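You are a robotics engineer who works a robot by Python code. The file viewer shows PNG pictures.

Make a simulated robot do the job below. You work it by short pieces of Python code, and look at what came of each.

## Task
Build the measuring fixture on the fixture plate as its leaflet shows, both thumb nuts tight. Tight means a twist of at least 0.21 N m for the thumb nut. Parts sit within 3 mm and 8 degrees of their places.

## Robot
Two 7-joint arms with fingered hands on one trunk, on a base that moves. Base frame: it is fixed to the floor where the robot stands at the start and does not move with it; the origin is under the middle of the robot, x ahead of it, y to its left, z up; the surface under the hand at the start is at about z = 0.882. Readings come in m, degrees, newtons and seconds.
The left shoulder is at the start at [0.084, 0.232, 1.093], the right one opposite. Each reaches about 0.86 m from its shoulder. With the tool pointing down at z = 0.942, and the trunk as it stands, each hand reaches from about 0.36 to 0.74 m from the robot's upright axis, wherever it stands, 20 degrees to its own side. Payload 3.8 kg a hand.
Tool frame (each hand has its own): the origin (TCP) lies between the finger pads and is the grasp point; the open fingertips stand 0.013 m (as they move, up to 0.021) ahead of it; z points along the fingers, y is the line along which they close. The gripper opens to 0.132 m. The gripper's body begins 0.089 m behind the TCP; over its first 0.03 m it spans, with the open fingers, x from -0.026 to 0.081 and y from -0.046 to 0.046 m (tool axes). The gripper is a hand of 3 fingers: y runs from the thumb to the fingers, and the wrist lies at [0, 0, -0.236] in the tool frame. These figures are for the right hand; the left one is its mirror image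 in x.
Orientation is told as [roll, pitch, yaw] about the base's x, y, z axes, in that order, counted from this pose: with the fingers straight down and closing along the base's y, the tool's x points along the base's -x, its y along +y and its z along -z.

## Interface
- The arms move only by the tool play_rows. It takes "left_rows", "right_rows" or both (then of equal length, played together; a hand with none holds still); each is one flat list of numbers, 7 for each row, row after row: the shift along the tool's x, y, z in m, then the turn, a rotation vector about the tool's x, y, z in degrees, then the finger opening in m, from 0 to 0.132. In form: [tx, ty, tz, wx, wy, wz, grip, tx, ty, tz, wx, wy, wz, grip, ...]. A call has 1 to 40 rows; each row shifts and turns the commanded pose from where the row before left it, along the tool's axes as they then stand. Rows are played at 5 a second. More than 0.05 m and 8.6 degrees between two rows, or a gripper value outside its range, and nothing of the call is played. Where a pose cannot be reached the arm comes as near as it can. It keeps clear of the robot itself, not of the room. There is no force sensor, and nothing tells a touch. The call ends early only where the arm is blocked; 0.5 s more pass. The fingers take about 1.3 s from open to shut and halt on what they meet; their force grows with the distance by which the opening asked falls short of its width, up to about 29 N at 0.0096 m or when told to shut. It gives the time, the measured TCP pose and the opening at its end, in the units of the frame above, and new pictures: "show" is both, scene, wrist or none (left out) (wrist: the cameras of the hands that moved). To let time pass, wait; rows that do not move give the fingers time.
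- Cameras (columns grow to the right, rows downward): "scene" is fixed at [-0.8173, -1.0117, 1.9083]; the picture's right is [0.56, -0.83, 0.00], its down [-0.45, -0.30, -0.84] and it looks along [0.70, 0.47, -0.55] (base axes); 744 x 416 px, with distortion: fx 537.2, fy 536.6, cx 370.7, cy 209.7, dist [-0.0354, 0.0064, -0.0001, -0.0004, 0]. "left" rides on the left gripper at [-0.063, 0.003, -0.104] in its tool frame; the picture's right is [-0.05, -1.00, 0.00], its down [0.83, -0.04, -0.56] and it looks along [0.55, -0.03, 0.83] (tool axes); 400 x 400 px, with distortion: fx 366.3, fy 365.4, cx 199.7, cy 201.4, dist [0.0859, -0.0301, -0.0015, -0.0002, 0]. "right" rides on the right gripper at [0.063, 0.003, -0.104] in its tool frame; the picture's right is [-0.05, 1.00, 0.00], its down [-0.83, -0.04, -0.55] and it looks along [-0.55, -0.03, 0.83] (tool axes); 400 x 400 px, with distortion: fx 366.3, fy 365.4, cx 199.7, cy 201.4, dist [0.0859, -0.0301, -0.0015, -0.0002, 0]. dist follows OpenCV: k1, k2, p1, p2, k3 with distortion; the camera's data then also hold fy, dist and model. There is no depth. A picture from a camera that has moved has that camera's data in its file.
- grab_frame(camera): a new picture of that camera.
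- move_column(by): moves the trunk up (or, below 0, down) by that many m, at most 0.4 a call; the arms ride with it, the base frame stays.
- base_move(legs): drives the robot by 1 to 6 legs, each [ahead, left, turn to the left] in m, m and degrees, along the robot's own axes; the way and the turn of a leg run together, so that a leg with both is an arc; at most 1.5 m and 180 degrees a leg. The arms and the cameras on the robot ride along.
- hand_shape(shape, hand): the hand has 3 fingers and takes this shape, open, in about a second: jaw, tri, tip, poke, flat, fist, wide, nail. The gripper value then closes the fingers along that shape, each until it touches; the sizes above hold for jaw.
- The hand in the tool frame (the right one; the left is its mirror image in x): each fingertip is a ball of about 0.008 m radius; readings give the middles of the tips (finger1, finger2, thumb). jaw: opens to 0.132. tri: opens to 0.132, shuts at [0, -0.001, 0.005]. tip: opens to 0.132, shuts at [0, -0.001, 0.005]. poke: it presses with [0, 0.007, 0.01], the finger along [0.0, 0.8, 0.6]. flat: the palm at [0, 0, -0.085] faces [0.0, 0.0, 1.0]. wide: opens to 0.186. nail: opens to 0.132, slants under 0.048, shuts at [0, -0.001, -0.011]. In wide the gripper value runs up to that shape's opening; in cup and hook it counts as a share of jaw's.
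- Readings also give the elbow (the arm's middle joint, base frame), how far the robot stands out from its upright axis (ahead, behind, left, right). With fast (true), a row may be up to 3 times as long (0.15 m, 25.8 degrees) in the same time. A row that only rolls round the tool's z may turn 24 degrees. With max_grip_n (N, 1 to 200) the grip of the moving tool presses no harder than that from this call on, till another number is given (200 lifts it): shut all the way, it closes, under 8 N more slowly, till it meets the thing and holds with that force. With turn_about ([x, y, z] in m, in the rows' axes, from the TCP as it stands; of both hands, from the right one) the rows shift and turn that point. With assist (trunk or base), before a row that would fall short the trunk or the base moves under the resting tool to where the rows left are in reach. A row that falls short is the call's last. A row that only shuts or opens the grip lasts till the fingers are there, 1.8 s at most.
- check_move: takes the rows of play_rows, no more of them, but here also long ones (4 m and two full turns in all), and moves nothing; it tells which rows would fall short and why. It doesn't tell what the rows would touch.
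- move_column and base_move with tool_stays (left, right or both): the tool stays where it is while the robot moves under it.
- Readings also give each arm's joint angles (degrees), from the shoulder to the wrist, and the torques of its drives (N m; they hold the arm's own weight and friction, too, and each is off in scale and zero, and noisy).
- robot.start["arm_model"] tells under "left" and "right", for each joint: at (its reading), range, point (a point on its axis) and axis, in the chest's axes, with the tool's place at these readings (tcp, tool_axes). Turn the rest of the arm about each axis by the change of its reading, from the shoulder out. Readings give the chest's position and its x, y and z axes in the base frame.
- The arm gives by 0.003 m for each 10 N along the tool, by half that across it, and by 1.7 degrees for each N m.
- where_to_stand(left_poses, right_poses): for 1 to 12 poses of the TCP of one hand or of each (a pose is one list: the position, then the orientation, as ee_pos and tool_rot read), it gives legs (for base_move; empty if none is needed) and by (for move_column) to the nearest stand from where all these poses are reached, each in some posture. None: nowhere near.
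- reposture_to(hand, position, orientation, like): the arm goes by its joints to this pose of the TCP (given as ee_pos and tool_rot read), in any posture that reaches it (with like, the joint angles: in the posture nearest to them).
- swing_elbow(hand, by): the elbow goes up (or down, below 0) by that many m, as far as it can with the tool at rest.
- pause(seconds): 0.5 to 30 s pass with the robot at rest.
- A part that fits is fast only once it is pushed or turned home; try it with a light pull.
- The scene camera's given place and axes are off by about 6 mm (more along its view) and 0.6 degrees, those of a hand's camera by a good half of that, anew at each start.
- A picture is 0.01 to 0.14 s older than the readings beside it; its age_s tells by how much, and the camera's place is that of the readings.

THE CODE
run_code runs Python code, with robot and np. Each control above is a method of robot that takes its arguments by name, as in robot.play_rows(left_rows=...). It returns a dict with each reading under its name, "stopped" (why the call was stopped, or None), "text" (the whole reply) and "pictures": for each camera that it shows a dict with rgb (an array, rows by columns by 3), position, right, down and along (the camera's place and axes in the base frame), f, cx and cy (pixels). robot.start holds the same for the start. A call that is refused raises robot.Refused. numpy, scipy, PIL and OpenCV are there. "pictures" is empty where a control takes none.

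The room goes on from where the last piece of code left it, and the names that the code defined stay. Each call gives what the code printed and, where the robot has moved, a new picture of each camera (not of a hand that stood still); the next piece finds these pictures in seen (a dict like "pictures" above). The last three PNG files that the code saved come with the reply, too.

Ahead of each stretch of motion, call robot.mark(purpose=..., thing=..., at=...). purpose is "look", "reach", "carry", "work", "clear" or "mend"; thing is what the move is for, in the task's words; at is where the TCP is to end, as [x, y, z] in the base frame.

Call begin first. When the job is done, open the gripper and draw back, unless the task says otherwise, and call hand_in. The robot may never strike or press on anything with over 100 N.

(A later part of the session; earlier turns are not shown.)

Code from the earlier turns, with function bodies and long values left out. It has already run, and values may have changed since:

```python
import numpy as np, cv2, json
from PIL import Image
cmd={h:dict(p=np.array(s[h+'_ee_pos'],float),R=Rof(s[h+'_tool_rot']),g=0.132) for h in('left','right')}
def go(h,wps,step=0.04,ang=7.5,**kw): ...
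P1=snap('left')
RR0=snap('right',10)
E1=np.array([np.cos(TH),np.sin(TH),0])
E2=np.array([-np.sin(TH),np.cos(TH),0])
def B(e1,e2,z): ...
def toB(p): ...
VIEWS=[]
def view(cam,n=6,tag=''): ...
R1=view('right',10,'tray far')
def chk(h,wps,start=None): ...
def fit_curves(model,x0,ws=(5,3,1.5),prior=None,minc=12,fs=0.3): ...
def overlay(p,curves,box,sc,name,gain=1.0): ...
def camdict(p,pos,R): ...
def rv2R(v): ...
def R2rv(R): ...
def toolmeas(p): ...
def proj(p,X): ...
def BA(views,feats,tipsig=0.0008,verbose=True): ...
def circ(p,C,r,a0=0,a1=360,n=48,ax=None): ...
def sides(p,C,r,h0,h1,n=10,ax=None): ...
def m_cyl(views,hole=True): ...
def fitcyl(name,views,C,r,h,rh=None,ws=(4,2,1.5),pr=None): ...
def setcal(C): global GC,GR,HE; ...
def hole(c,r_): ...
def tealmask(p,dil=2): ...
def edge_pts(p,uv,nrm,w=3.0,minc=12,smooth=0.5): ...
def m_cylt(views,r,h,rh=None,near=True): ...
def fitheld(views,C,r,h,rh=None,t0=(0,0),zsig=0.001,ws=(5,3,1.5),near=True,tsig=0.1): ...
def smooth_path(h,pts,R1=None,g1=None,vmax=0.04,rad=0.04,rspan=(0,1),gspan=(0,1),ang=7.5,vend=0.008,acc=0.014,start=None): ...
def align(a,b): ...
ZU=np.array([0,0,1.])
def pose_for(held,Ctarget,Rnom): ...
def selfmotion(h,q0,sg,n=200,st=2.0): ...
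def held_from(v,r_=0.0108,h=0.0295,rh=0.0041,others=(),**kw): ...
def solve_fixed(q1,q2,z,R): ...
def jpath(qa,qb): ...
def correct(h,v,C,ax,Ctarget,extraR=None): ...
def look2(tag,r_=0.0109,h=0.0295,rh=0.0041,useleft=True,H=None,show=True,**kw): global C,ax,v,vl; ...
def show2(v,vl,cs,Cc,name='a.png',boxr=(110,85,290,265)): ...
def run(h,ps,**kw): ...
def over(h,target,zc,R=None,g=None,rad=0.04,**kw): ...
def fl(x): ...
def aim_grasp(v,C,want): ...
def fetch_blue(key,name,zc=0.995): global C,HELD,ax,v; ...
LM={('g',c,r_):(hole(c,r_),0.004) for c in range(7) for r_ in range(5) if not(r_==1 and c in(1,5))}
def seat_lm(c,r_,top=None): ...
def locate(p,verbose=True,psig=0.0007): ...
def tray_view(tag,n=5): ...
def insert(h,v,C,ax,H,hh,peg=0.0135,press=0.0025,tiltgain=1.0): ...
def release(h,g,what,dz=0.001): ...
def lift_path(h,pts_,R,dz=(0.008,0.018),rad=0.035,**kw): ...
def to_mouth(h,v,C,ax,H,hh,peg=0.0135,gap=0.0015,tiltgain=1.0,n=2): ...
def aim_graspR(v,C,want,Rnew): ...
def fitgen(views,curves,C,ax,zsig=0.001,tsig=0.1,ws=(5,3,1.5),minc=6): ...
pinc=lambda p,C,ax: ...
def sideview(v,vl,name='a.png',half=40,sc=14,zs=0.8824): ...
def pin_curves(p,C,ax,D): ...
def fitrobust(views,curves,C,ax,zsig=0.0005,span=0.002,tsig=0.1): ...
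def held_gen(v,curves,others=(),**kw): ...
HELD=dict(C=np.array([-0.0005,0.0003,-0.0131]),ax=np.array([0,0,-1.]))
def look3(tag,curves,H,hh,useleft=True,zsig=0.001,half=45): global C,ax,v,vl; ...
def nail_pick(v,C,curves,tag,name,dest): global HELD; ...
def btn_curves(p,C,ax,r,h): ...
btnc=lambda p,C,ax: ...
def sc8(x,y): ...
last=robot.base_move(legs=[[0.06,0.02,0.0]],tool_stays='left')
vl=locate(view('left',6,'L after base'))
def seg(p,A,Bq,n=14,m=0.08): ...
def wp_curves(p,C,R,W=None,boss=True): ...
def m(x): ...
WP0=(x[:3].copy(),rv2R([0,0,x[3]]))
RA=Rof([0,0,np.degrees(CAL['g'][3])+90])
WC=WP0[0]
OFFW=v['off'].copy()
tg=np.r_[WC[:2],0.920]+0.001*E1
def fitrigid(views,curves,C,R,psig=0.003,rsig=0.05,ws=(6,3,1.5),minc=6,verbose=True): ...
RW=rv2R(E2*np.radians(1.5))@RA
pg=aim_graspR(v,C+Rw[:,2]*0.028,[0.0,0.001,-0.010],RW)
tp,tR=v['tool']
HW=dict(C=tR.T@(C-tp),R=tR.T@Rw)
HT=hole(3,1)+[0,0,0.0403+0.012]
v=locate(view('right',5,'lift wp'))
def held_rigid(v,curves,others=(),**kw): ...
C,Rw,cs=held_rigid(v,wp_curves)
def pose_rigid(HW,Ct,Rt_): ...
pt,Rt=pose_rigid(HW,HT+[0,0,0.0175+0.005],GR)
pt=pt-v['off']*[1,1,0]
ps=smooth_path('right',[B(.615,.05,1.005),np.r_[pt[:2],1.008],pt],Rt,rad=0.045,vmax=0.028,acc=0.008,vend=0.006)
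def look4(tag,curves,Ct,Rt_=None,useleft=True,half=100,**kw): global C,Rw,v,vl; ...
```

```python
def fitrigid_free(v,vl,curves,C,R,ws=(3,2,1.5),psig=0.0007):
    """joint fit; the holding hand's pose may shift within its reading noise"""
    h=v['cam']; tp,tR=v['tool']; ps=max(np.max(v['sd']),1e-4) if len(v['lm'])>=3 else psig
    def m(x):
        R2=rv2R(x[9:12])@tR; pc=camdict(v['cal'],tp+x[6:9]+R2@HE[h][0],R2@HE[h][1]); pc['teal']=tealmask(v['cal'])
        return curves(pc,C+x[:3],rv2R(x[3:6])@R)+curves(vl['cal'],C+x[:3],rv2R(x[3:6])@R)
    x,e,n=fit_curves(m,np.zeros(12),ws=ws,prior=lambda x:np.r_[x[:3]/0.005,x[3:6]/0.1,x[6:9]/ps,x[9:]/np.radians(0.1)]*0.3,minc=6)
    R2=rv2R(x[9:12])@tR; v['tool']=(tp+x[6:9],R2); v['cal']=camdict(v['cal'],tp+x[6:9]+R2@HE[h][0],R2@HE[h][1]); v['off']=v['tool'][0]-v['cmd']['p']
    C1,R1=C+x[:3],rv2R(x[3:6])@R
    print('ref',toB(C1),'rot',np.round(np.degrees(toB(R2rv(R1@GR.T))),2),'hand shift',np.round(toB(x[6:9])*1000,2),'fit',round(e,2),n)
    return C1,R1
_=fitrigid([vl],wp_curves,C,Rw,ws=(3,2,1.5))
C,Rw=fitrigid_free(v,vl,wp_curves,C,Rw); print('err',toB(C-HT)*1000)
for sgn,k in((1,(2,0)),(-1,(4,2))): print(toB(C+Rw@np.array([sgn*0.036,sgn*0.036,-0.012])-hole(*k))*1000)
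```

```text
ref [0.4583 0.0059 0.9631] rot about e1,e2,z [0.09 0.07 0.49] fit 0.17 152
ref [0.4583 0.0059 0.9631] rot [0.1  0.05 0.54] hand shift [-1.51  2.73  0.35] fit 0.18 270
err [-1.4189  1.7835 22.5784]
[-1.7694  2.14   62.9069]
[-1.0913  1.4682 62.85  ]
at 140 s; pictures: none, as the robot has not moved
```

```python
def V(tag): return [x for x in VIEWS if x['tag']==tag][-1]
def stud_curves(p,T,r=0.0039,rt=0.0034,dl=0.018):
    return [(p,circ(p,T,rt,-75,75,12))]+[(p,u) for u in sides(p,T,r,-dl,-0.002,10)]
STUD={}
for c,tags in((1,['ready','hover 22','hover g1','hover k1','L hover 22']),(5,['mid','hover b1','hover k2','ready','after reposture'])):
    vs=[V(t)['cal'] for t in tags]+[P1['cal']]
    m=lambda x:sum([stud_curves(p,x[:3],x[3],x[4]) for p in vs],[])
    x,e,n=fit_curves(m,np.r_[hole(c,1)+[0,0,0.0755],0.0039,0.0033],ws=(5,3,2,1.5),minc=8); print(c,toB(x[:3]-hole(c,1))*1000,x[3:]*1000,e,n); STUD[c]=x
p=V('hover k2')['cal']; a=overlay(p,[c[1] for c in stud_curves(p,STUD[5][:3],*STUD[5][3:])],(300,40,400,140),8,None)
p=V('hover k1')['cal']; b=overlay(p,[c[1] for c in stud_curves(p,STUD[1][:3],*STUD[1][3:])],(40,295,140,395),8,None)
Image.fromarray(np.concatenate([a,b],1)).save('a.png')
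locate(v,verbose=False)
cs=[c[1] for c in stud_curves(v['cal'],STUD[1][:3],*STUD[1][3:])]+[circ(v['cal'],hole(c,r_),0.004,0,360,16) for c in range(7) for r_ in (3,4)]
a=overlay(v['cal'],cs,(170,260,230,320),10,None,1.4); b=overlay(v['cal'],cs,(340,60,400,160),6,None,1.4); Image.fromarray(np.concatenate([a,b],1)).save('b.png')
```

```text
1 [ 0.2842 -0.0541 76.343 ] [3.5014 2.5851] 0.2571274688858757 157
5 [ 0.0324  0.0129 76.1179] [3.9381 3.0857] 0.20315746809170232 162
at 140 s; pictures: a.png, b.png
```

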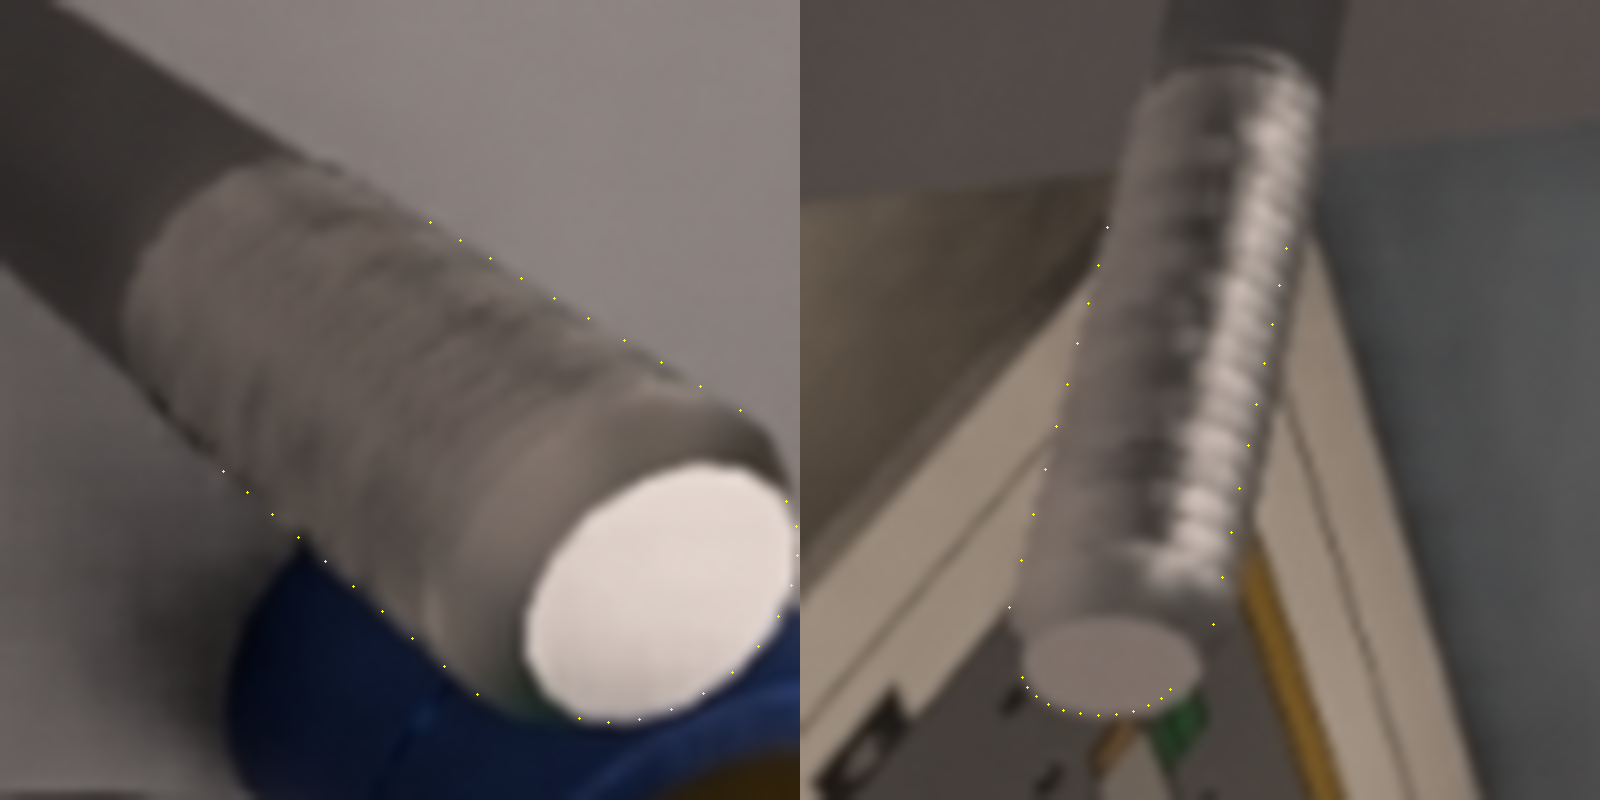

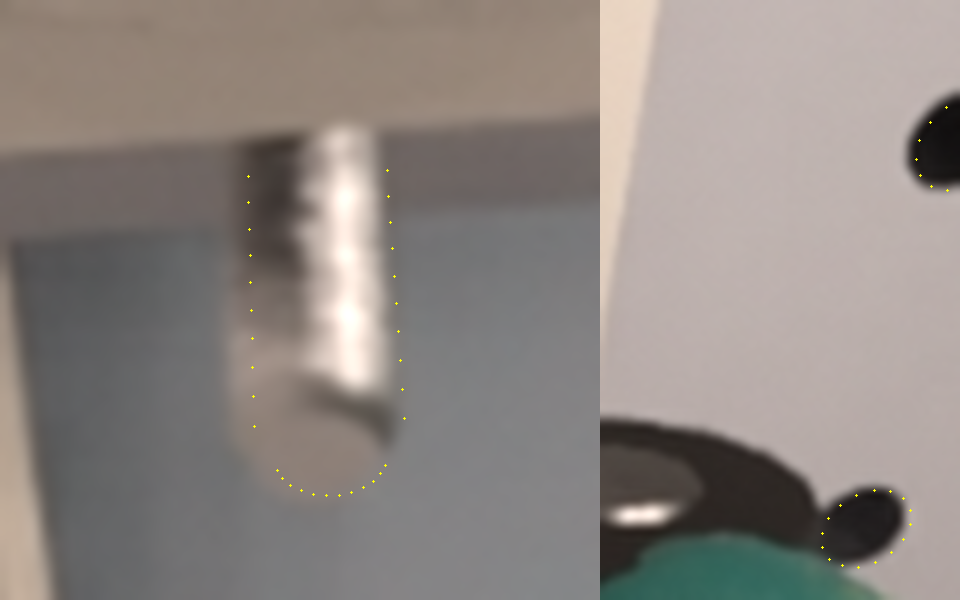

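```python
ST={c:hole(c,1)+[0,0,0.0761] for c in(1,5)}
def marks_curves(p,holes=(),studs=()):
    out=[(p,circ(p,hole(*k),0.004,0,360,20)) for k in holes]
    for c in studs: out+=stud_curves(p,ST[c],0.00395,0.00305,0.012)
    return out
def fitrigid_free(v,vl,curves,C,R,ws=(3,2,1.5),psig=0.0007,holes=(),studs=(),useleft=True):
    h=v['cam']; tp,tR=v['tool']; ps=max(np.max(v['sd']),1e-4) if len(v['lm'])>=3 else psig; tealmask(v['cal'])
    def m(x):
        R2=rv2R(x[9:12])@tR; pc=camdict(v['cal'],tp+x[6:9]+R2@HE[h][0],R2@HE[h][1])
        return curves(pc,C+x[:3],rv2R(x[3:6])@R)+(curves(vl['cal'],C+x[:3],rv2R(x[3:6])@R) if useleft else [])+marks_curves(pc,holes,studs)
    x,e,n=fit_curves(m,np.zeros(12),ws=ws,prior=lambda x:np.r_[x[:3]/0.005,x[3:6]/0.1,x[6:9]/ps,x[9:]/np.radians(0.1)]*0.3,minc=6)
    R2=rv2R(x[9:12])@tR; v['tool']=(tp+x[6:9],R2); v['cal']=camdict(v['cal'],tp+x[6:9]+R2@HE[h][0],R2@HE[h][1]); v['off']=v['tool'][0]-v['cmd']['p']
    C1,R1=C+x[:3],rv2R(x[3:6])@R
    print('ref',toB(C1),'rot',np.round(np.degrees(toB(R2rv(R1@GR.T))),2),'hand shift',np.round(toB(x[6:9])*1000,2),np.round(np.degrees(toB(x[9:])),2),'fit',round(e,2),n)
    return C1,R1
vis=[(c,r_) for c in range(7) for r_ in(3,4) if np.abs(proj(v['cal'],hole(c,r_))-[390,110]).max()<45]; print(vis)
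for ul in(False,True):
    locate(v,verbose=False)
    C0,R0w,_=fitrigid([v],wp_curves,C,Rw,verbose=False)
    C,Rw=fitrigid_free(v,vl,wp_curves,C0,R0w,holes=vis,studs=[1],useleft=ul); print('err',toB(C-HT)*1000)
```

```text
[(2, 4), (3, 4)]
ref [0.4588 0.0036 0.9623] rot [0.12 0.01 0.52] hand shift [-1.07  0.43 -0.42] [ 0.02 -0.03 -0.03] fit 0.15 174
err [-0.9702 -0.5067 21.8017]
ref [0.4588 0.0039 0.9625] rot [-0.13 -0.04  0.45] hand shift [-1.08  0.78 -0.19] [-0.24 -0.06 -0.05] fit 0.19 316
err [-0.9565 -0.2254 22.0265]
at 140 s; pictures: none, as the robot has not moved
```

```python
def correct_rigid(v,C,R,Ct,Rt_,gain=1.0):
    dR=rv2R(R2rv(Rt_@R.T)*gain); tp,tR=v['tool']; newtp=np.array(Ct)-dR@(C-tp)
    return v['cmd']['p']+(newtp-tp),dR@v['cmd']['R']
tp,tR=v['tool']; HW=dict(C=tR.T@(C-tp),R=tR.T@Rw)
robot.mark(purpose='work',thing='set the workpiece on the locating pins',at=fl(HT+[0,0,0.018]))
p1,R1_=correct_rigid(v,C,Rw,HT+[0,0,0.020],GR)
r=go('right',[(p1,R1_,None,1),(p1-[0,0,0.010],None,None,3)])
v=locate(view('right',5,'mid wp')); vl=locate(view('left',6,'L mid wp'),verbose=False)
C,Rw,cs=fitrigid([vl],wp_curves,HT+[0,0,0.010],GR); print('err',toB(C-HT)*1000)
if C[2]-HT[2]<0.012:
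    r=go('right',[(p1-[0,0,0.0225],None,None,3)])
    look4('seat wp',wp_curves,HT); _=fitrigid([vl],wp_curves,HT,GR)
```

```text
right t 141.8 pos [0.4454, -0.12, 0.968] rot [1.8, 0.2, 73.7] err mm [-2.1 -0.8 -0.7] deg [-0.   0.2  0.2] open 0.0359 
   q [124.9, 44.8, -69.1, 101.1, -73.5, 97.6, 86.7] tq [15.84, 4.11, 7.4, -1.43, 0.05, 0.01, 0.05]
mid wp marks 0 rms None tool [0.4608 0.0041 0.9682] true-read [0. 0. 0.] true-cmd [-2.26 -1.97 -0.54] [-0.1   0.17  0.14] sd [0.7 0.7 0.7]
ref [0.4599 0.0051 0.9509] rot about e1,e2,z [ 0.03  0.18 -0.34] fit 0.13 139
err [ 0.17    0.9973 10.4012]
right t 142.7 pos [0.4451, -0.1203, 0.9578] rot [1.8, 0.2, 73.7] err mm [-2.4 -1.1  1.6] deg [-0.   0.2  0.2] open 0.0359 
   q [123.8, 44.8, -69.6, 102.0, -74.5, 96.6, 87.0] tq [14.24, 3.39, 6.2, -1.53, -0.01, -0.08, 0.06]
seat wp marks 1 rms 0.04 tool [0.4603 0.0039 0.9581] true-read [-0.4 -0.2 -0.1] true-cmd [-2.76 -2.18  1.85] [-0.07  0.13  0.21] sd [0.27 0.53 0.52]
L seat wp marks 21 rms 0.46 tool [0.3983 0.2189 0.9911] true-read [-0.7 -1.4 -0.2] true-cmd [-0.14 -2.13  0.46] [-0.02  0.   -0.09] sd [0.09 0.09 0.12]
tips [[0.0124, 0.0249, 0.0047], [-0.0126, 0.0255, 0.0046], [-0.0003, -0.0265, 0.0028]]
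ref [0.4597 0.0038 0.9401] rot about e1,e2,z [-0.01  0.    0.02] fit 0.26 248
in tool [ 0.   0.1 18. ]
err mm [-0.11 -0.31 -0.37]
ref [0.4596 0.0042 0.9402] rot about e1,e2,z [-0.12  0.09 -0.32] fit 0.17 141
at 143 s; pictures: scene, right, a.png
```

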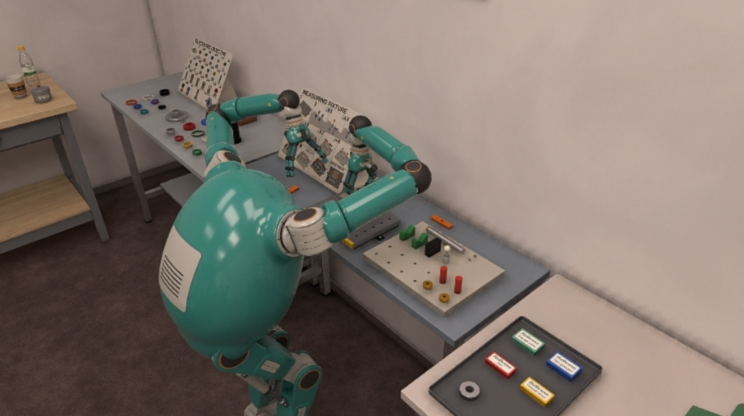

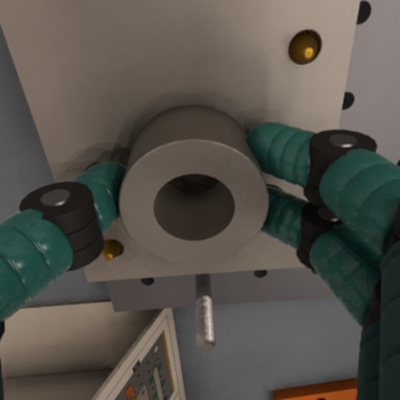

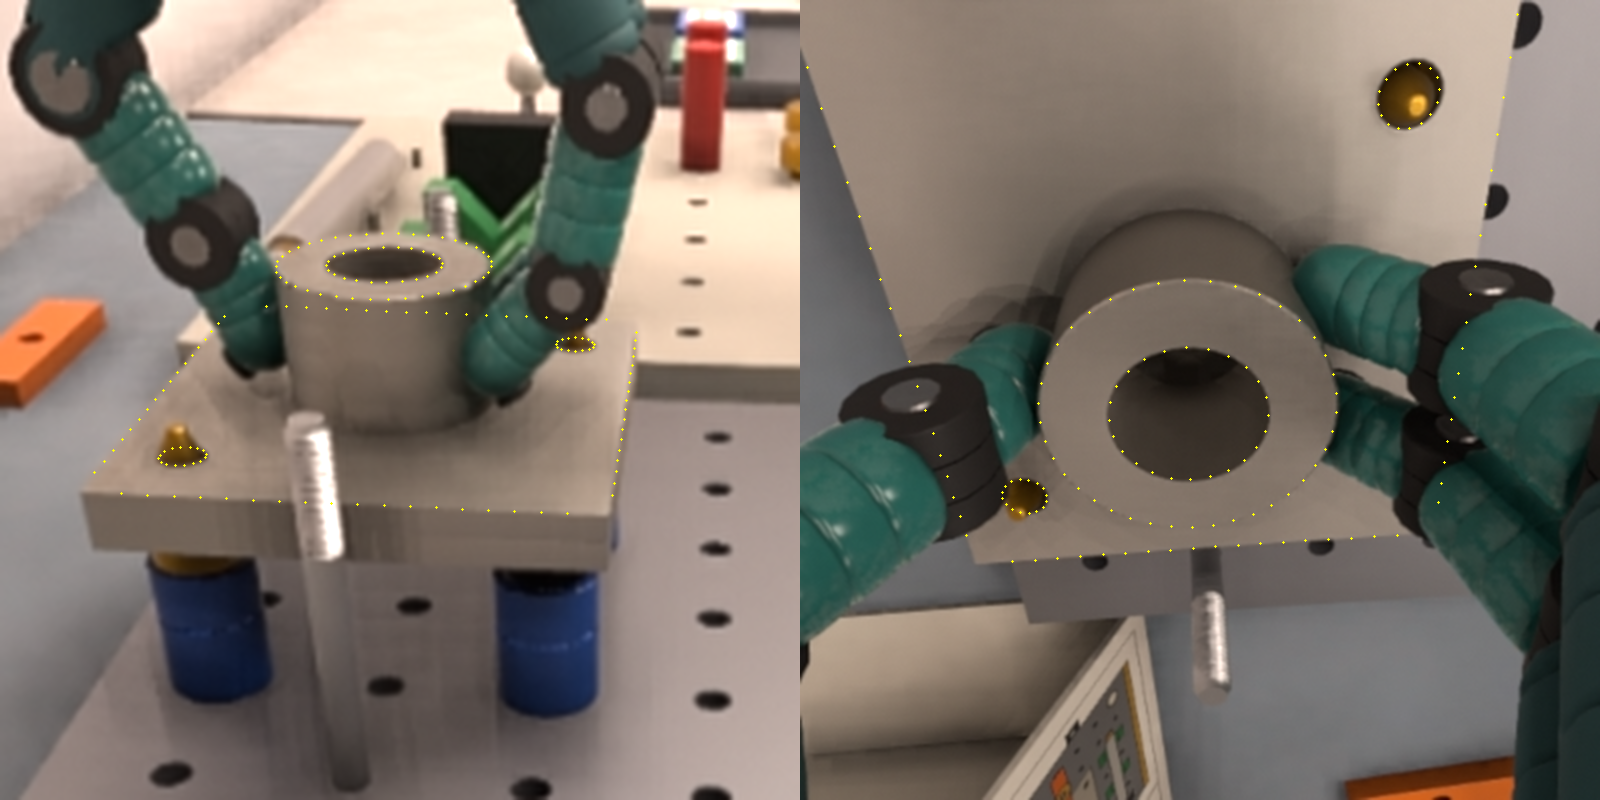

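```python
r=release('right',0.06,'workpiece',dz=0.0015); 
if r['right_opening']<0.052: r=go('right',[(None,None,0.06,1)])
for c in(2,3,4):
    for r_ in(0,1,2): LM.pop(('g',c,r_),None)
r1=B(.3988,-.4352,0.9343)
OFFT=-0.002*E1-0.002*E2
tg=np.r_[r1[:2],0.951]+0.002*E1
ps=over('right',tg-OFFT,1.01,RA,0.033,rad=0.035)
print(chk('right',[(q[0],q[1],None) for q in ps[::2]]+[(B(.401,-.435,.927),RA,None),(B(.401,-.435,1.0),RA,None),(B(.46,.112,1.05),RA,None),(B(.46,.112,.93),RA,None),(B(.46,.112,1.0),RA,None),(B(.401,-.491,1.0),RA,None),(B(.401,-.491,.927),RA,None),(B(.401,-.491,1.0),RA,None),(B(.46,-.104,1.0),RA,None)]))
robot.mark(purpose='reach',thing='first red post',at=fl(np.r_[tg[:2],0.927]))
r=run('right',ps)
v=tray_view('pre r1')
vs=[v['cal'],R1['cal'],RR0['cal']]
m=m_cyl(vs,False); x,e,n=fit_curves(m,np.r_[r1,0.0099,0.052],ws=(4,2,1.5),minc=8); print(toB(x[:3]),x[3:]*1000,e,n)
def post_curves(p,C,ax,r=0.00985,h=0.0515):
    return [(p,u) for u in [circ(p,C,r,-85,85,30,ax),circ(p,C,r,100,260,24,ax),circ(p,C-ax*h,r,110,250,24,ax)]+sides(p,C,r,-h*0.92,-h*0.08,16,ax)]
C,ax,cs=fitgen([v],post_curves,np.r_[x[:2],0.9343],ZU,zsig=0.00002,tsig=0.002); print(v['tool'][1].T@(C-v['tool'][0])*1000)
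```

```text
right t 143.8 pos [0.4451, -0.1203, 0.9577] rot [1.8, 0.2, 73.7] err mm [-2.4 -1.1 -0. ] deg [-0.   0.2  0.2] open 0.0584 
   q [123.9, 44.7, -69.6, 101.9, -74.5, 96.7, 87.0] tq [14.51, 4.06, 5.9, -1.49, 0.09, 0.05, 0.01]
every row is in reach
right t 147.4 pos [0.2681, -0.5267, 0.9501] rot [0.1, 0.2, 74.3] err mm [-2.7 -0.8 -0.9] deg [-0.2  0.2 -0. ] open 0.032 
   q [103.6, 119.3, -70.0, 116.6, -70.2, 90.0, 23.9] tq [4.5, 4.58, 5.93, -1.71, 0.03, 0.05, 0.02]
pre r1 marks 7 rms 0.17 tool [ 0.3999 -0.4347  0.9513] true-read [-0.5 -0.1  0.7] true-cmd [-2.88 -1.52  0.31] [-0.17  0.14  0.02] sd [0.26 0.34 0.48]
   tips [[0.0126, 0.0251, 0.0048], [-0.0119, 0.0245, 0.0053], [-0.0005, -0.0256, 0.0044]]
[ 0.3988 -0.4349  0.9343] [ 9.8021 51.1229] 0.14173440239346752 154
ref [ 0.3989 -0.4351  0.9343] lean deg (e1,e2) [-0.1 -0.4] fit 0.18 113
[ 0.3457  0.9696 17.0134]
at 147 s; pictures: scene, right
```

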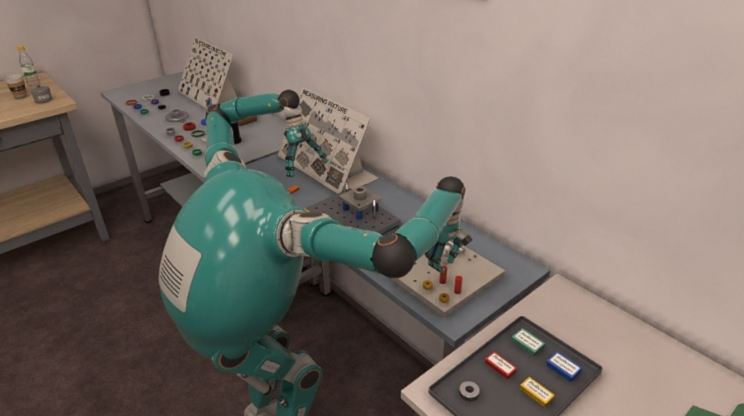

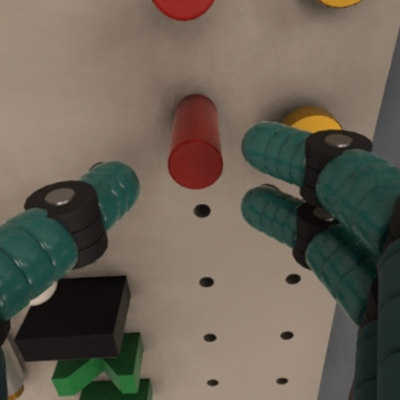

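```python
def post_pick(v,C,tag,name,dest):
    global HELD
    RW=rv2R(E2*np.radians(1.0))@RA
    pg=aim_graspR(v,C,[0.0,0.0018,-0.0065],RW)
    go('right',[(pg,RW,0.031,3),(None,None,0.031,1),(None,None,0.0,1),(None,None,0.0,1)],max_grip_n=7)
    print('tips',last['right_fingertips'])
    robot.mark(purpose='carry',thing=name,at=fl(dest))
    p0=cmd['right']['p'].copy()
    go('right',[(p0+[0,0,0.008],None,None,1),(p0+[0,0,0.018],None,None,1),(p0+[0,0,0.03],None,None,1)])
    v=tray_view('lift '+tag)
    HELD=dict(C=np.array([-0.0002,0.0018,-0.0068]),ax=np.array([0,0,-1.]))
    C,ax,cs=held_gen(v,post_curves,zsig=0.0002)
    overlay(v['cal'],[c[1] for c in cs],(120,70,280,250),5,'b.png',1.4)
    return v,C,ax
H=hole(0,1)
v,C,ax=post_pick(v,C,'r1','first red post',H+[0,0,0.045])
```

```text
right t 149.9 pos [0.2689, -0.5276, 0.9285] rot [1.1, 0.1, 74.2] err mm [-2.4 -1.1  1. ] deg [-0.1  0.1 -0.1] open 0.0102 
   q [101.2, 118.6, -71.8, 116.9, -71.2, 86.8, 23.6] tq [4.73, 4.94, 5.94, -1.93, 0.01, 0.03, 0.01]
tips [[0.0117, 0.0125, 0.0049], [-0.0124, 0.014, 0.0063], [0.0006, -0.0156, 0.004]]
right t 150.9 pos [0.2687, -0.5279, 0.9584] rot [1.1, 0.1, 74.2] err mm [-2.6 -1.4  0.9] deg [-0.1  0.1 -0.1] open 0.0104 
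   q [102.9, 118.5, -68.1, 115.1, -69.1, 92.1, 23.5] tq [5.17, 4.99, 6.1, -2.57, 0.07, 0.15, -0.04]
lift r1 marks 5 rms 0.22 tool [ 0.4001 -0.4352  0.9591] true-read [-0.4  0.2  0.5] true-cmd [-3.32 -1.59  1.61] [ 0.02  0.19 -0.07] sd [0.35 0.48 0.52]
   tips [[0.0117, 0.0125, 0.0049], [-0.0124, 0.014, 0.0063], [0.0006, -0.0156, 0.004]]
ref [ 0.3989 -0.4338  0.9636] lean [0.2 2. ] score 57 of 110
in tool [-1.4  1.3 -4.5] [-2.  1.]
at 151 s; pictures: scene, right, b.png
```

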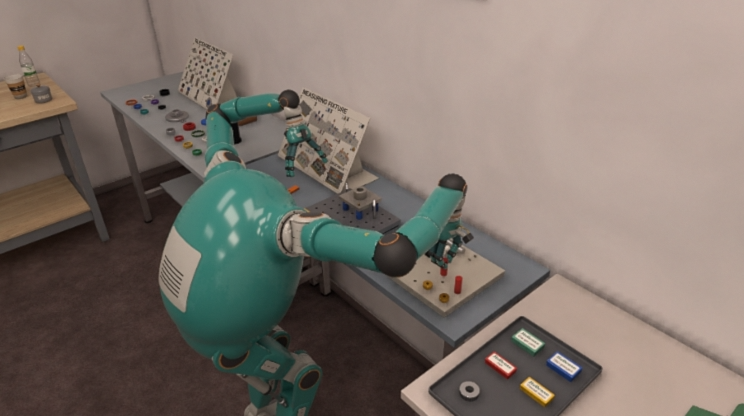

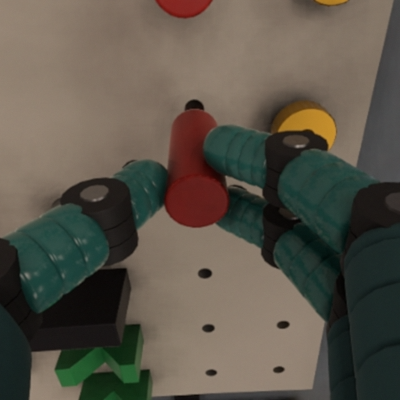

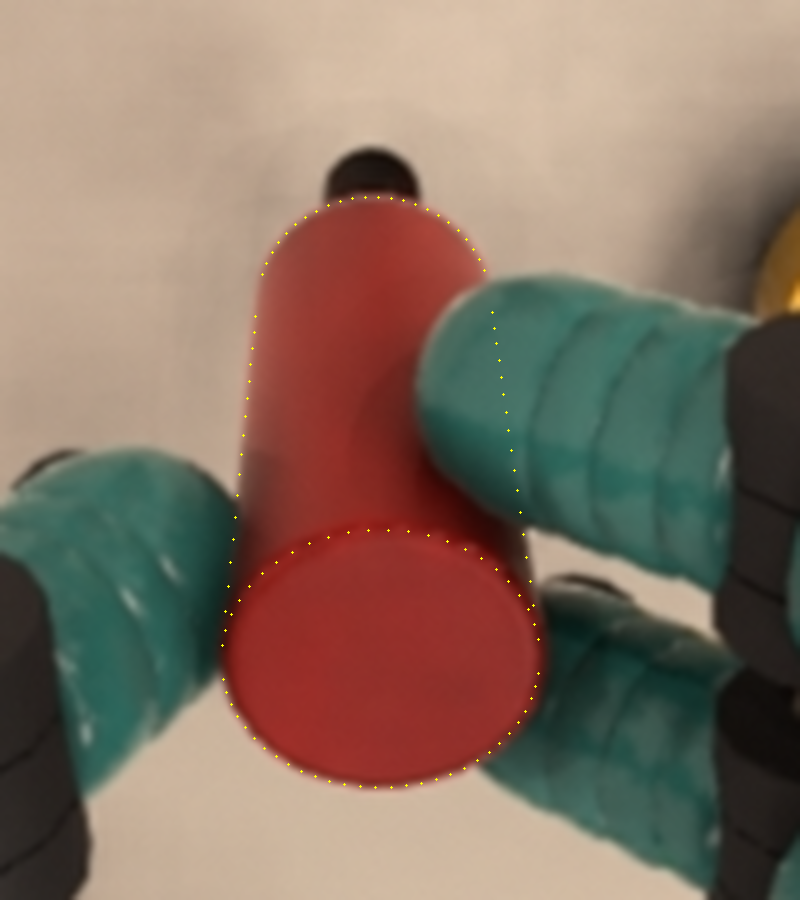

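```python
LM[('t','r1')]=(np.r_[r1[:2],0.8824],0.0041)
HELD['C']=np.array([-0.0009,0.0013,-0.0055]); HELD['ax']=np.array([-0.02,0.017,-1]); HELD['ax']/=np.linalg.norm(HELD['ax'])
OFFP=-0.0022*E1-0.002*E2
pt,Rt=pose_for(HELD,H+[0,0,0.052+0.0135+0.005],RA); pt=pt-OFFP
ps=smooth_path('right',[B(.385,-.36,0.975),B(.372,-.05,0.978),B(.378,.112,0.978),np.r_[pt[:2],0.975],pt],Rt,rad=0.045,vmax=0.04)
print([np.round(toB(q[0]),3).tolist() for q in ps])
r=run('right',ps)
look3('hover r1',post_curves,H,0.0515,half=72)
```

```text
[[0.402, -0.426, 0.959], [0.397, -0.406, 0.964], [0.389, -0.373, 0.971], [0.384, -0.334, 0.975], [0.382, -0.296, 0.976], [0.381, -0.257, 0.976], [0.379, -0.218, 0.976], [0.377, -0.179, 0.977], [0.376, -0.141, 0.977], [0.374, -0.102, 0.977], [0.373, -0.063, 0.978], [0.373, -0.024, 0.978], [0.374, 0.014, 0.978], [0.376, 0.053, 0.978], [0.382, 0.091, 0.978], [0.412, 0.112, 0.977], [0.447, 0.113, 0.973], [0.463, 0.113, 0.961], [0.463, 0.113, 0.953]]
right t 155.0 pos [0.4747, -0.0166, 0.9525] rot [1.3, -1.1, 74.4] err mm [-1.9 -0.6 -0.6] deg [0.  0.3 0.1] open 0.0099 
   q [129.1, 27.6, -72.8, 85.8, -75.8, 93.6, 87.5] tq [15.67, 5.64, 6.76, -1.18, -0.01, -0.02, 0.04]
hover r1 marks 5 rms 0.3 tool [0.4606 0.1124 0.952 ] true-read [-0.5  0.4 -0.5] true-cmd [-2.59 -0.92 -1.11] [-0.07  0.32  0.03] sd [0.11 0.11 0.08]
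tips [[0.0117, 0.0125, 0.0049], [-0.0124, 0.014, 0.0063], [-0.0002, -0.0142, 0.0044]]
ref [0.4587 0.1125 0.9581] lean [-1.4  0.1] score 126 of 220
in tool [-0.3  2.  -6. ] [-1.2  2.6]
seat err mm [ 0.15  0.33 18.39]
at 155 s; pictures: scene, right, a.png
```

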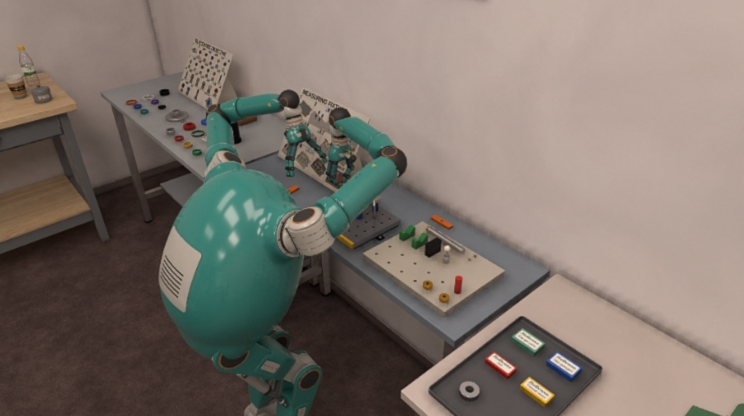

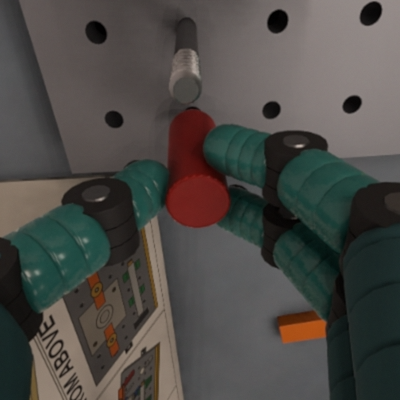

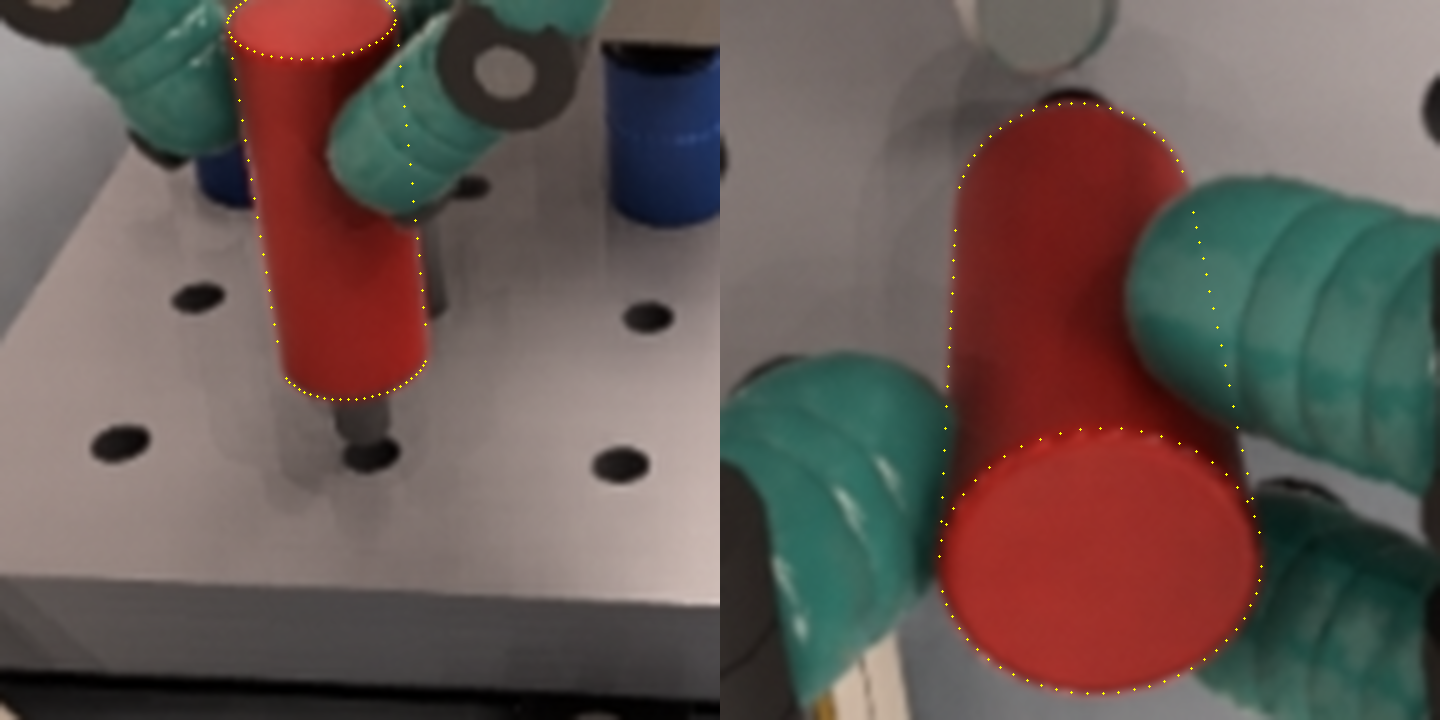

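```python
robot.mark(purpose='work',thing='press the first red post home',at=fl(H+[0,0,0.046]))
r=insert('right',v,C,ax,H,0.052,peg=0.0135,press=0.0025,tiltgain=0.9)
look3('seat r1',post_curves,H,0.0515,half=72)
```

```text
right t 156.5 pos [0.4742, -0.0169, 0.9343] rot [2.0, -1.1, 74.2] err mm [-3.  -0.3  1.6] deg [-0.2 -0.1 -0.1] open 0.0099 
   q [127.3, 27.5, -73.7, 86.2, -76.8, 92.3, 87.3] tq [14.41, 4.4, 5.55, -0.85, 0.06, 0.14, 0.02]
seat r1 marks 4 rms 0.34 tool [0.4618 0.1115 0.9337] true-read [ 0.3 -0.1 -0.5] true-cmd [-2.19 -1.39  0.98] [-0.21 -0.2  -0.01] sd [0.08 0.08 0.07]
tips [[0.0117, 0.0125, 0.0049], [-0.0124, 0.014, 0.0063], [-0.0002, -0.0142, 0.0044]]
ref [0.4601 0.1117 0.9402] lean [-0.1  0. ] score 123 of 220
in tool [-0.3  1.9 -6.4] [-1.1  2.1]
seat err mm [ 0.36 -0.45  0.5 ]
at 156 s; pictures: scene, right, a.png
```

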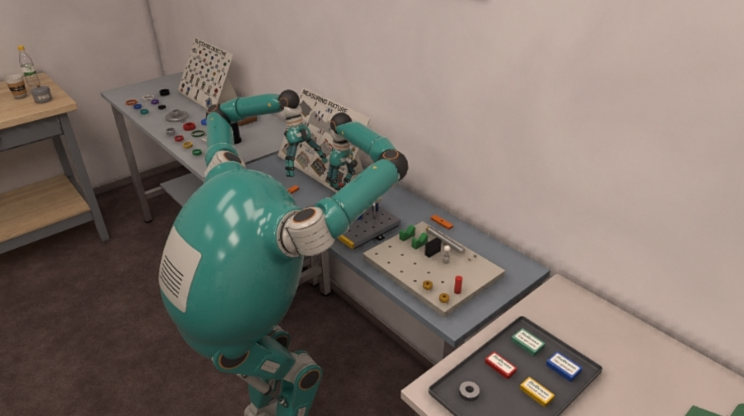

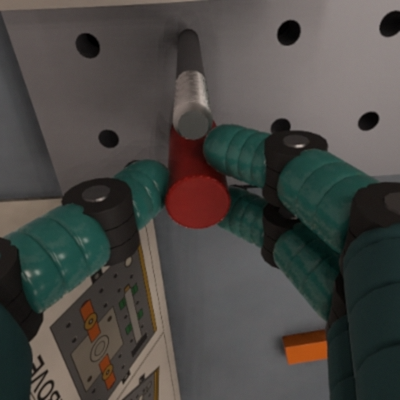

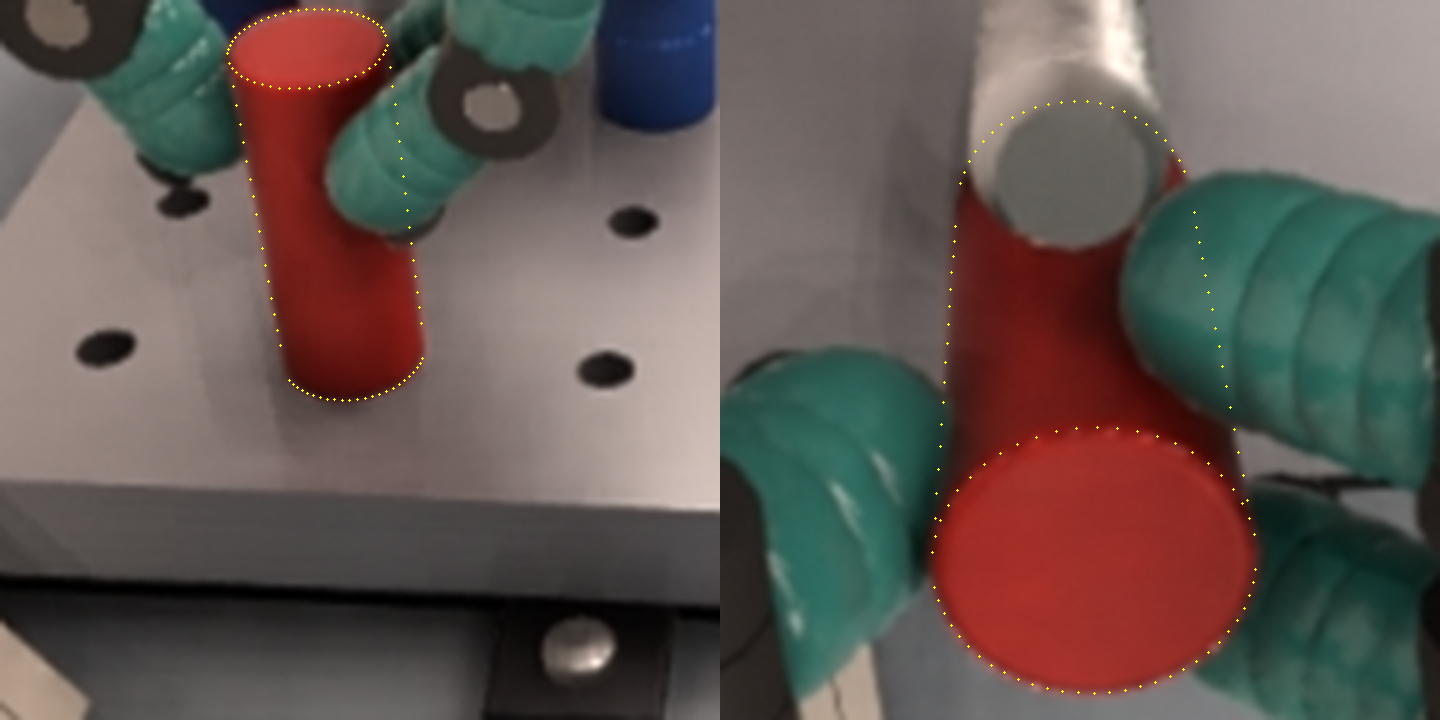

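```python
r=release('right',0.033,'first red post'); LM.pop(('g',0,1))
if r['right_opening']<0.026: r=go('right',[(None,None,0.033,1)])
r2=B(.3988,-.4912,0.9343)
OFFT=-0.0029*E1-0.0015*E2+[0,0,0.0005]
tg=np.r_[r2[:2],0.951]+0.0018*E1
robot.mark(purpose='reach',thing='second red post',at=fl(np.r_[tg[:2],0.927]))
r=run('right',over('right',tg-OFFT,1.003,RA,0.033,rad=0.03,vmax=0.045))
v=tray_view('pre r2')
C,ax,cs=fitgen([v],post_curves,r2,ZU,zsig=0.00002,tsig=0.002); it=v['tool'][1].T@(C-v['tool'][0]); print(it*1000)
assert np.linalg.norm(it-[0,0.0018,0.0167])<0.003
H=hole(6,1)
v,C,ax=post_pick(v,C,'r2','second red post',H+[0,0,0.045])
```

```text
right t 157.5 pos [0.4753, -0.0187, 0.9329] rot [2.0, -1.1, 74.2] err mm [-1.9 -2.1 -0.8] deg [-0.2 -0.1 -0.1] open 0.0298 
   q [127.3, 27.5, -73.8, 86.2, -76.8, 92.3, 87.3] tq [15.66, 4.71, 6.2, -1.2, 0.09, 0.04, 0.04]
right t 161.6 pos [0.2552, -0.5813, 0.9524] rot [0.0, -0.1, 74.4] err mm [-1.  -0.8  1.9] deg [ 0.1 -0.   0.1] open 0.0322 
   q [100.1, 121.7, -70.6, 108.0, -70.0, 89.3, 12.3] tq [4.15, 5.83, 5.85, -1.75, 0.01, 0.04, 0.04]
pre r2 marks 7 rms 0.22 tool [ 0.4015 -0.4911  0.9526] true-read [-0.7 -0.4 -0.1] true-cmd [-2.05 -1.41  2.05] [0.01 0.09 0.06] sd [0.26 0.34 0.45]
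   tips [[0.012, 0.0247, 0.0051], [-0.0122, 0.0251, 0.0047], [0.0001, -0.0263, 0.0046]]
ref [ 0.3989 -0.4912  0.9343] lean deg (e1,e2) [-0.1 -0.2] fit 0.24 113
[ 0.0724  2.4738 18.2506]
right t 164.1 pos [0.2547, -0.5809, 0.9265] rot [0.7, 0.1, 74.3] err mm [-0.7 -0.6  0.8] deg [-0.2 -0.3 -0. ] open 0.0106 
   q [97.7, 121.4, -72.9, 109.2, -70.9, 85.2, 12.5] tq [3.86, 5.58, 6.23, -2.08, 0.03, 0.05, 0.01]
tips [[0.0119, 0.0139, 0.0056], [-0.0118, 0.0148, 0.0058], [-0.0004, -0.0137, 0.0043]]
right t 165.2 pos [0.2537, -0.5807, 0.9567] rot [1.3, 0.2, 74.2] err mm [-1.7 -0.4  1. ] deg [-0.1  0.3 -0.1] open 0.0116 
   q [103.8, 120.7, -72.8, 107.1, -70.5, 92.2, 12.7] tq [4.78, 3.84, 6.34, -2.0, 0.04, 0.15, -0.04]
lift r2 marks 5 rms 0.16 tool [ 0.4002 -0.4913  0.9571] true-read [-1.  -0.2 -0.1] true-cmd [-2.49 -1.54  1.33] [-0.1   0.35 -0.01] sd [0.37 0.47 0.48]
   tips [[0.0118, 0.0134, 0.0048], [-0.0116, 0.0138, 0.0048], [-0.0004, -0.0137, 0.0043]]
ref [ 0.3979 -0.4918  0.9651] lean [-0.3 -1.5] score 62 of 110
in tool [ 0.5  2.5 -8. ] [1.6 1.6]
at 165 s; pictures: scene, right, b.png
```

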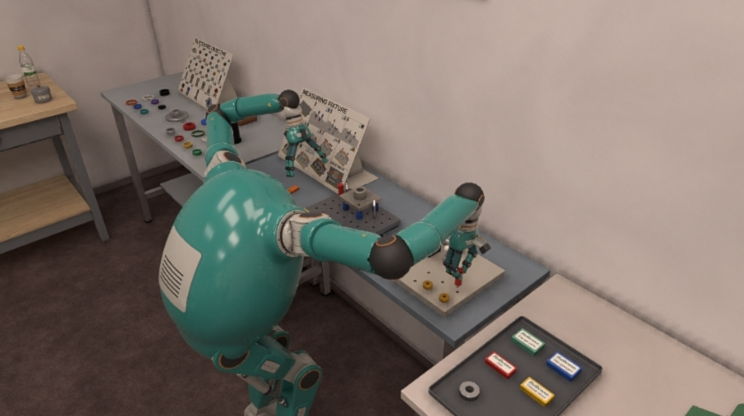

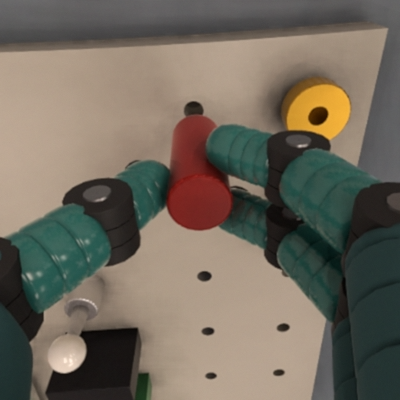

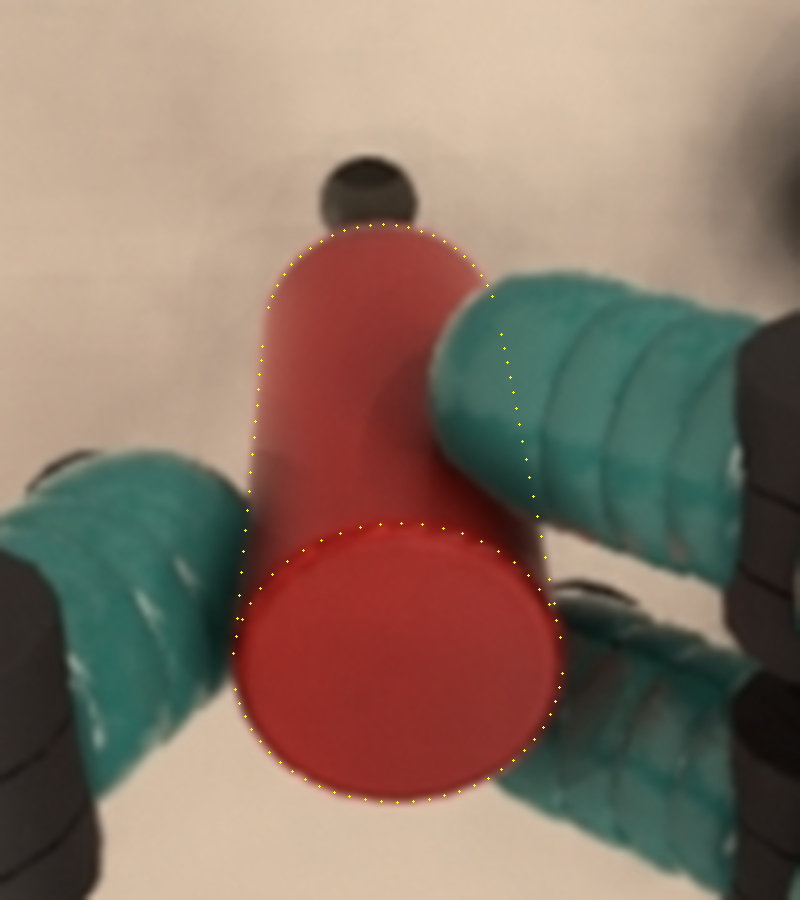

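```python
LM[('t','r2')]=(np.r_[r2[:2],0.8824],0.0041)
OFFP=-0.0023*E1-0.0015*E2
pt,Rt=pose_for(HELD,H+[0,0,0.052+0.0135+0.005],RA); pt=pt-OFFP
ps=smooth_path('right',[B(.398,-.42,0.975),B(.40,-.17,0.975),np.r_[pt[:2],0.972],pt],Rt,rad=0.04,vmax=0.04)
print([np.round(toB(q[0]),3).tolist() for q in ps])
r=run('right',ps)
look3('hover r2',post_curves,H,0.0515,half=72,useleft=False,zsig=0.0002)
```

```text
[[0.402, -0.483, 0.958], [0.401, -0.463, 0.963], [0.399, -0.43, 0.971], [0.398, -0.392, 0.975], [0.399, -0.355, 0.975], [0.399, -0.317, 0.975], [0.399, -0.28, 0.975], [0.399, -0.242, 0.975], [0.4, -0.205, 0.975], [0.409, -0.168, 0.975], [0.43, -0.138, 0.974], [0.454, -0.113, 0.97], [0.464, -0.102, 0.958], [0.464, -0.102, 0.951]]
right t 168.3 pos [0.4178, -0.224, 0.9497] rot [1.9, 1.8, 74.3] err mm [-1.7 -0.3 -0.9] deg [-0.1  0.3 -0.1] open 0.0115 
   q [120.3, 62.2, -69.5, 112.4, -73.1, 97.3, 78.8] tq [13.47, 4.02, 6.12, -1.41, -0.02, 0.01, 0.05]
hover r2 marks 3 rms 0.44 tool [ 0.462  -0.1026  0.9504] true-read [-0.9  0.6  0.5] true-cmd [-2.31 -0.48 -0.25] [-0.11  0.26  0.01] sd [0.14 0.13 0.11]
tips [[0.0118, 0.0134, 0.0048], [-0.0116, 0.0138, 0.0048], [-0.0004, -0.0137, 0.0043]]
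ref [ 0.46   -0.1031  0.959 ] lean [ 0.3 -0.2] score 56 of 110
in tool [ 0.8  2.4 -8.5] [1.9 1.5]
seat err mm [-0.1   0.95 19.29]
at 168 s; pictures: scene, right, a.png
```

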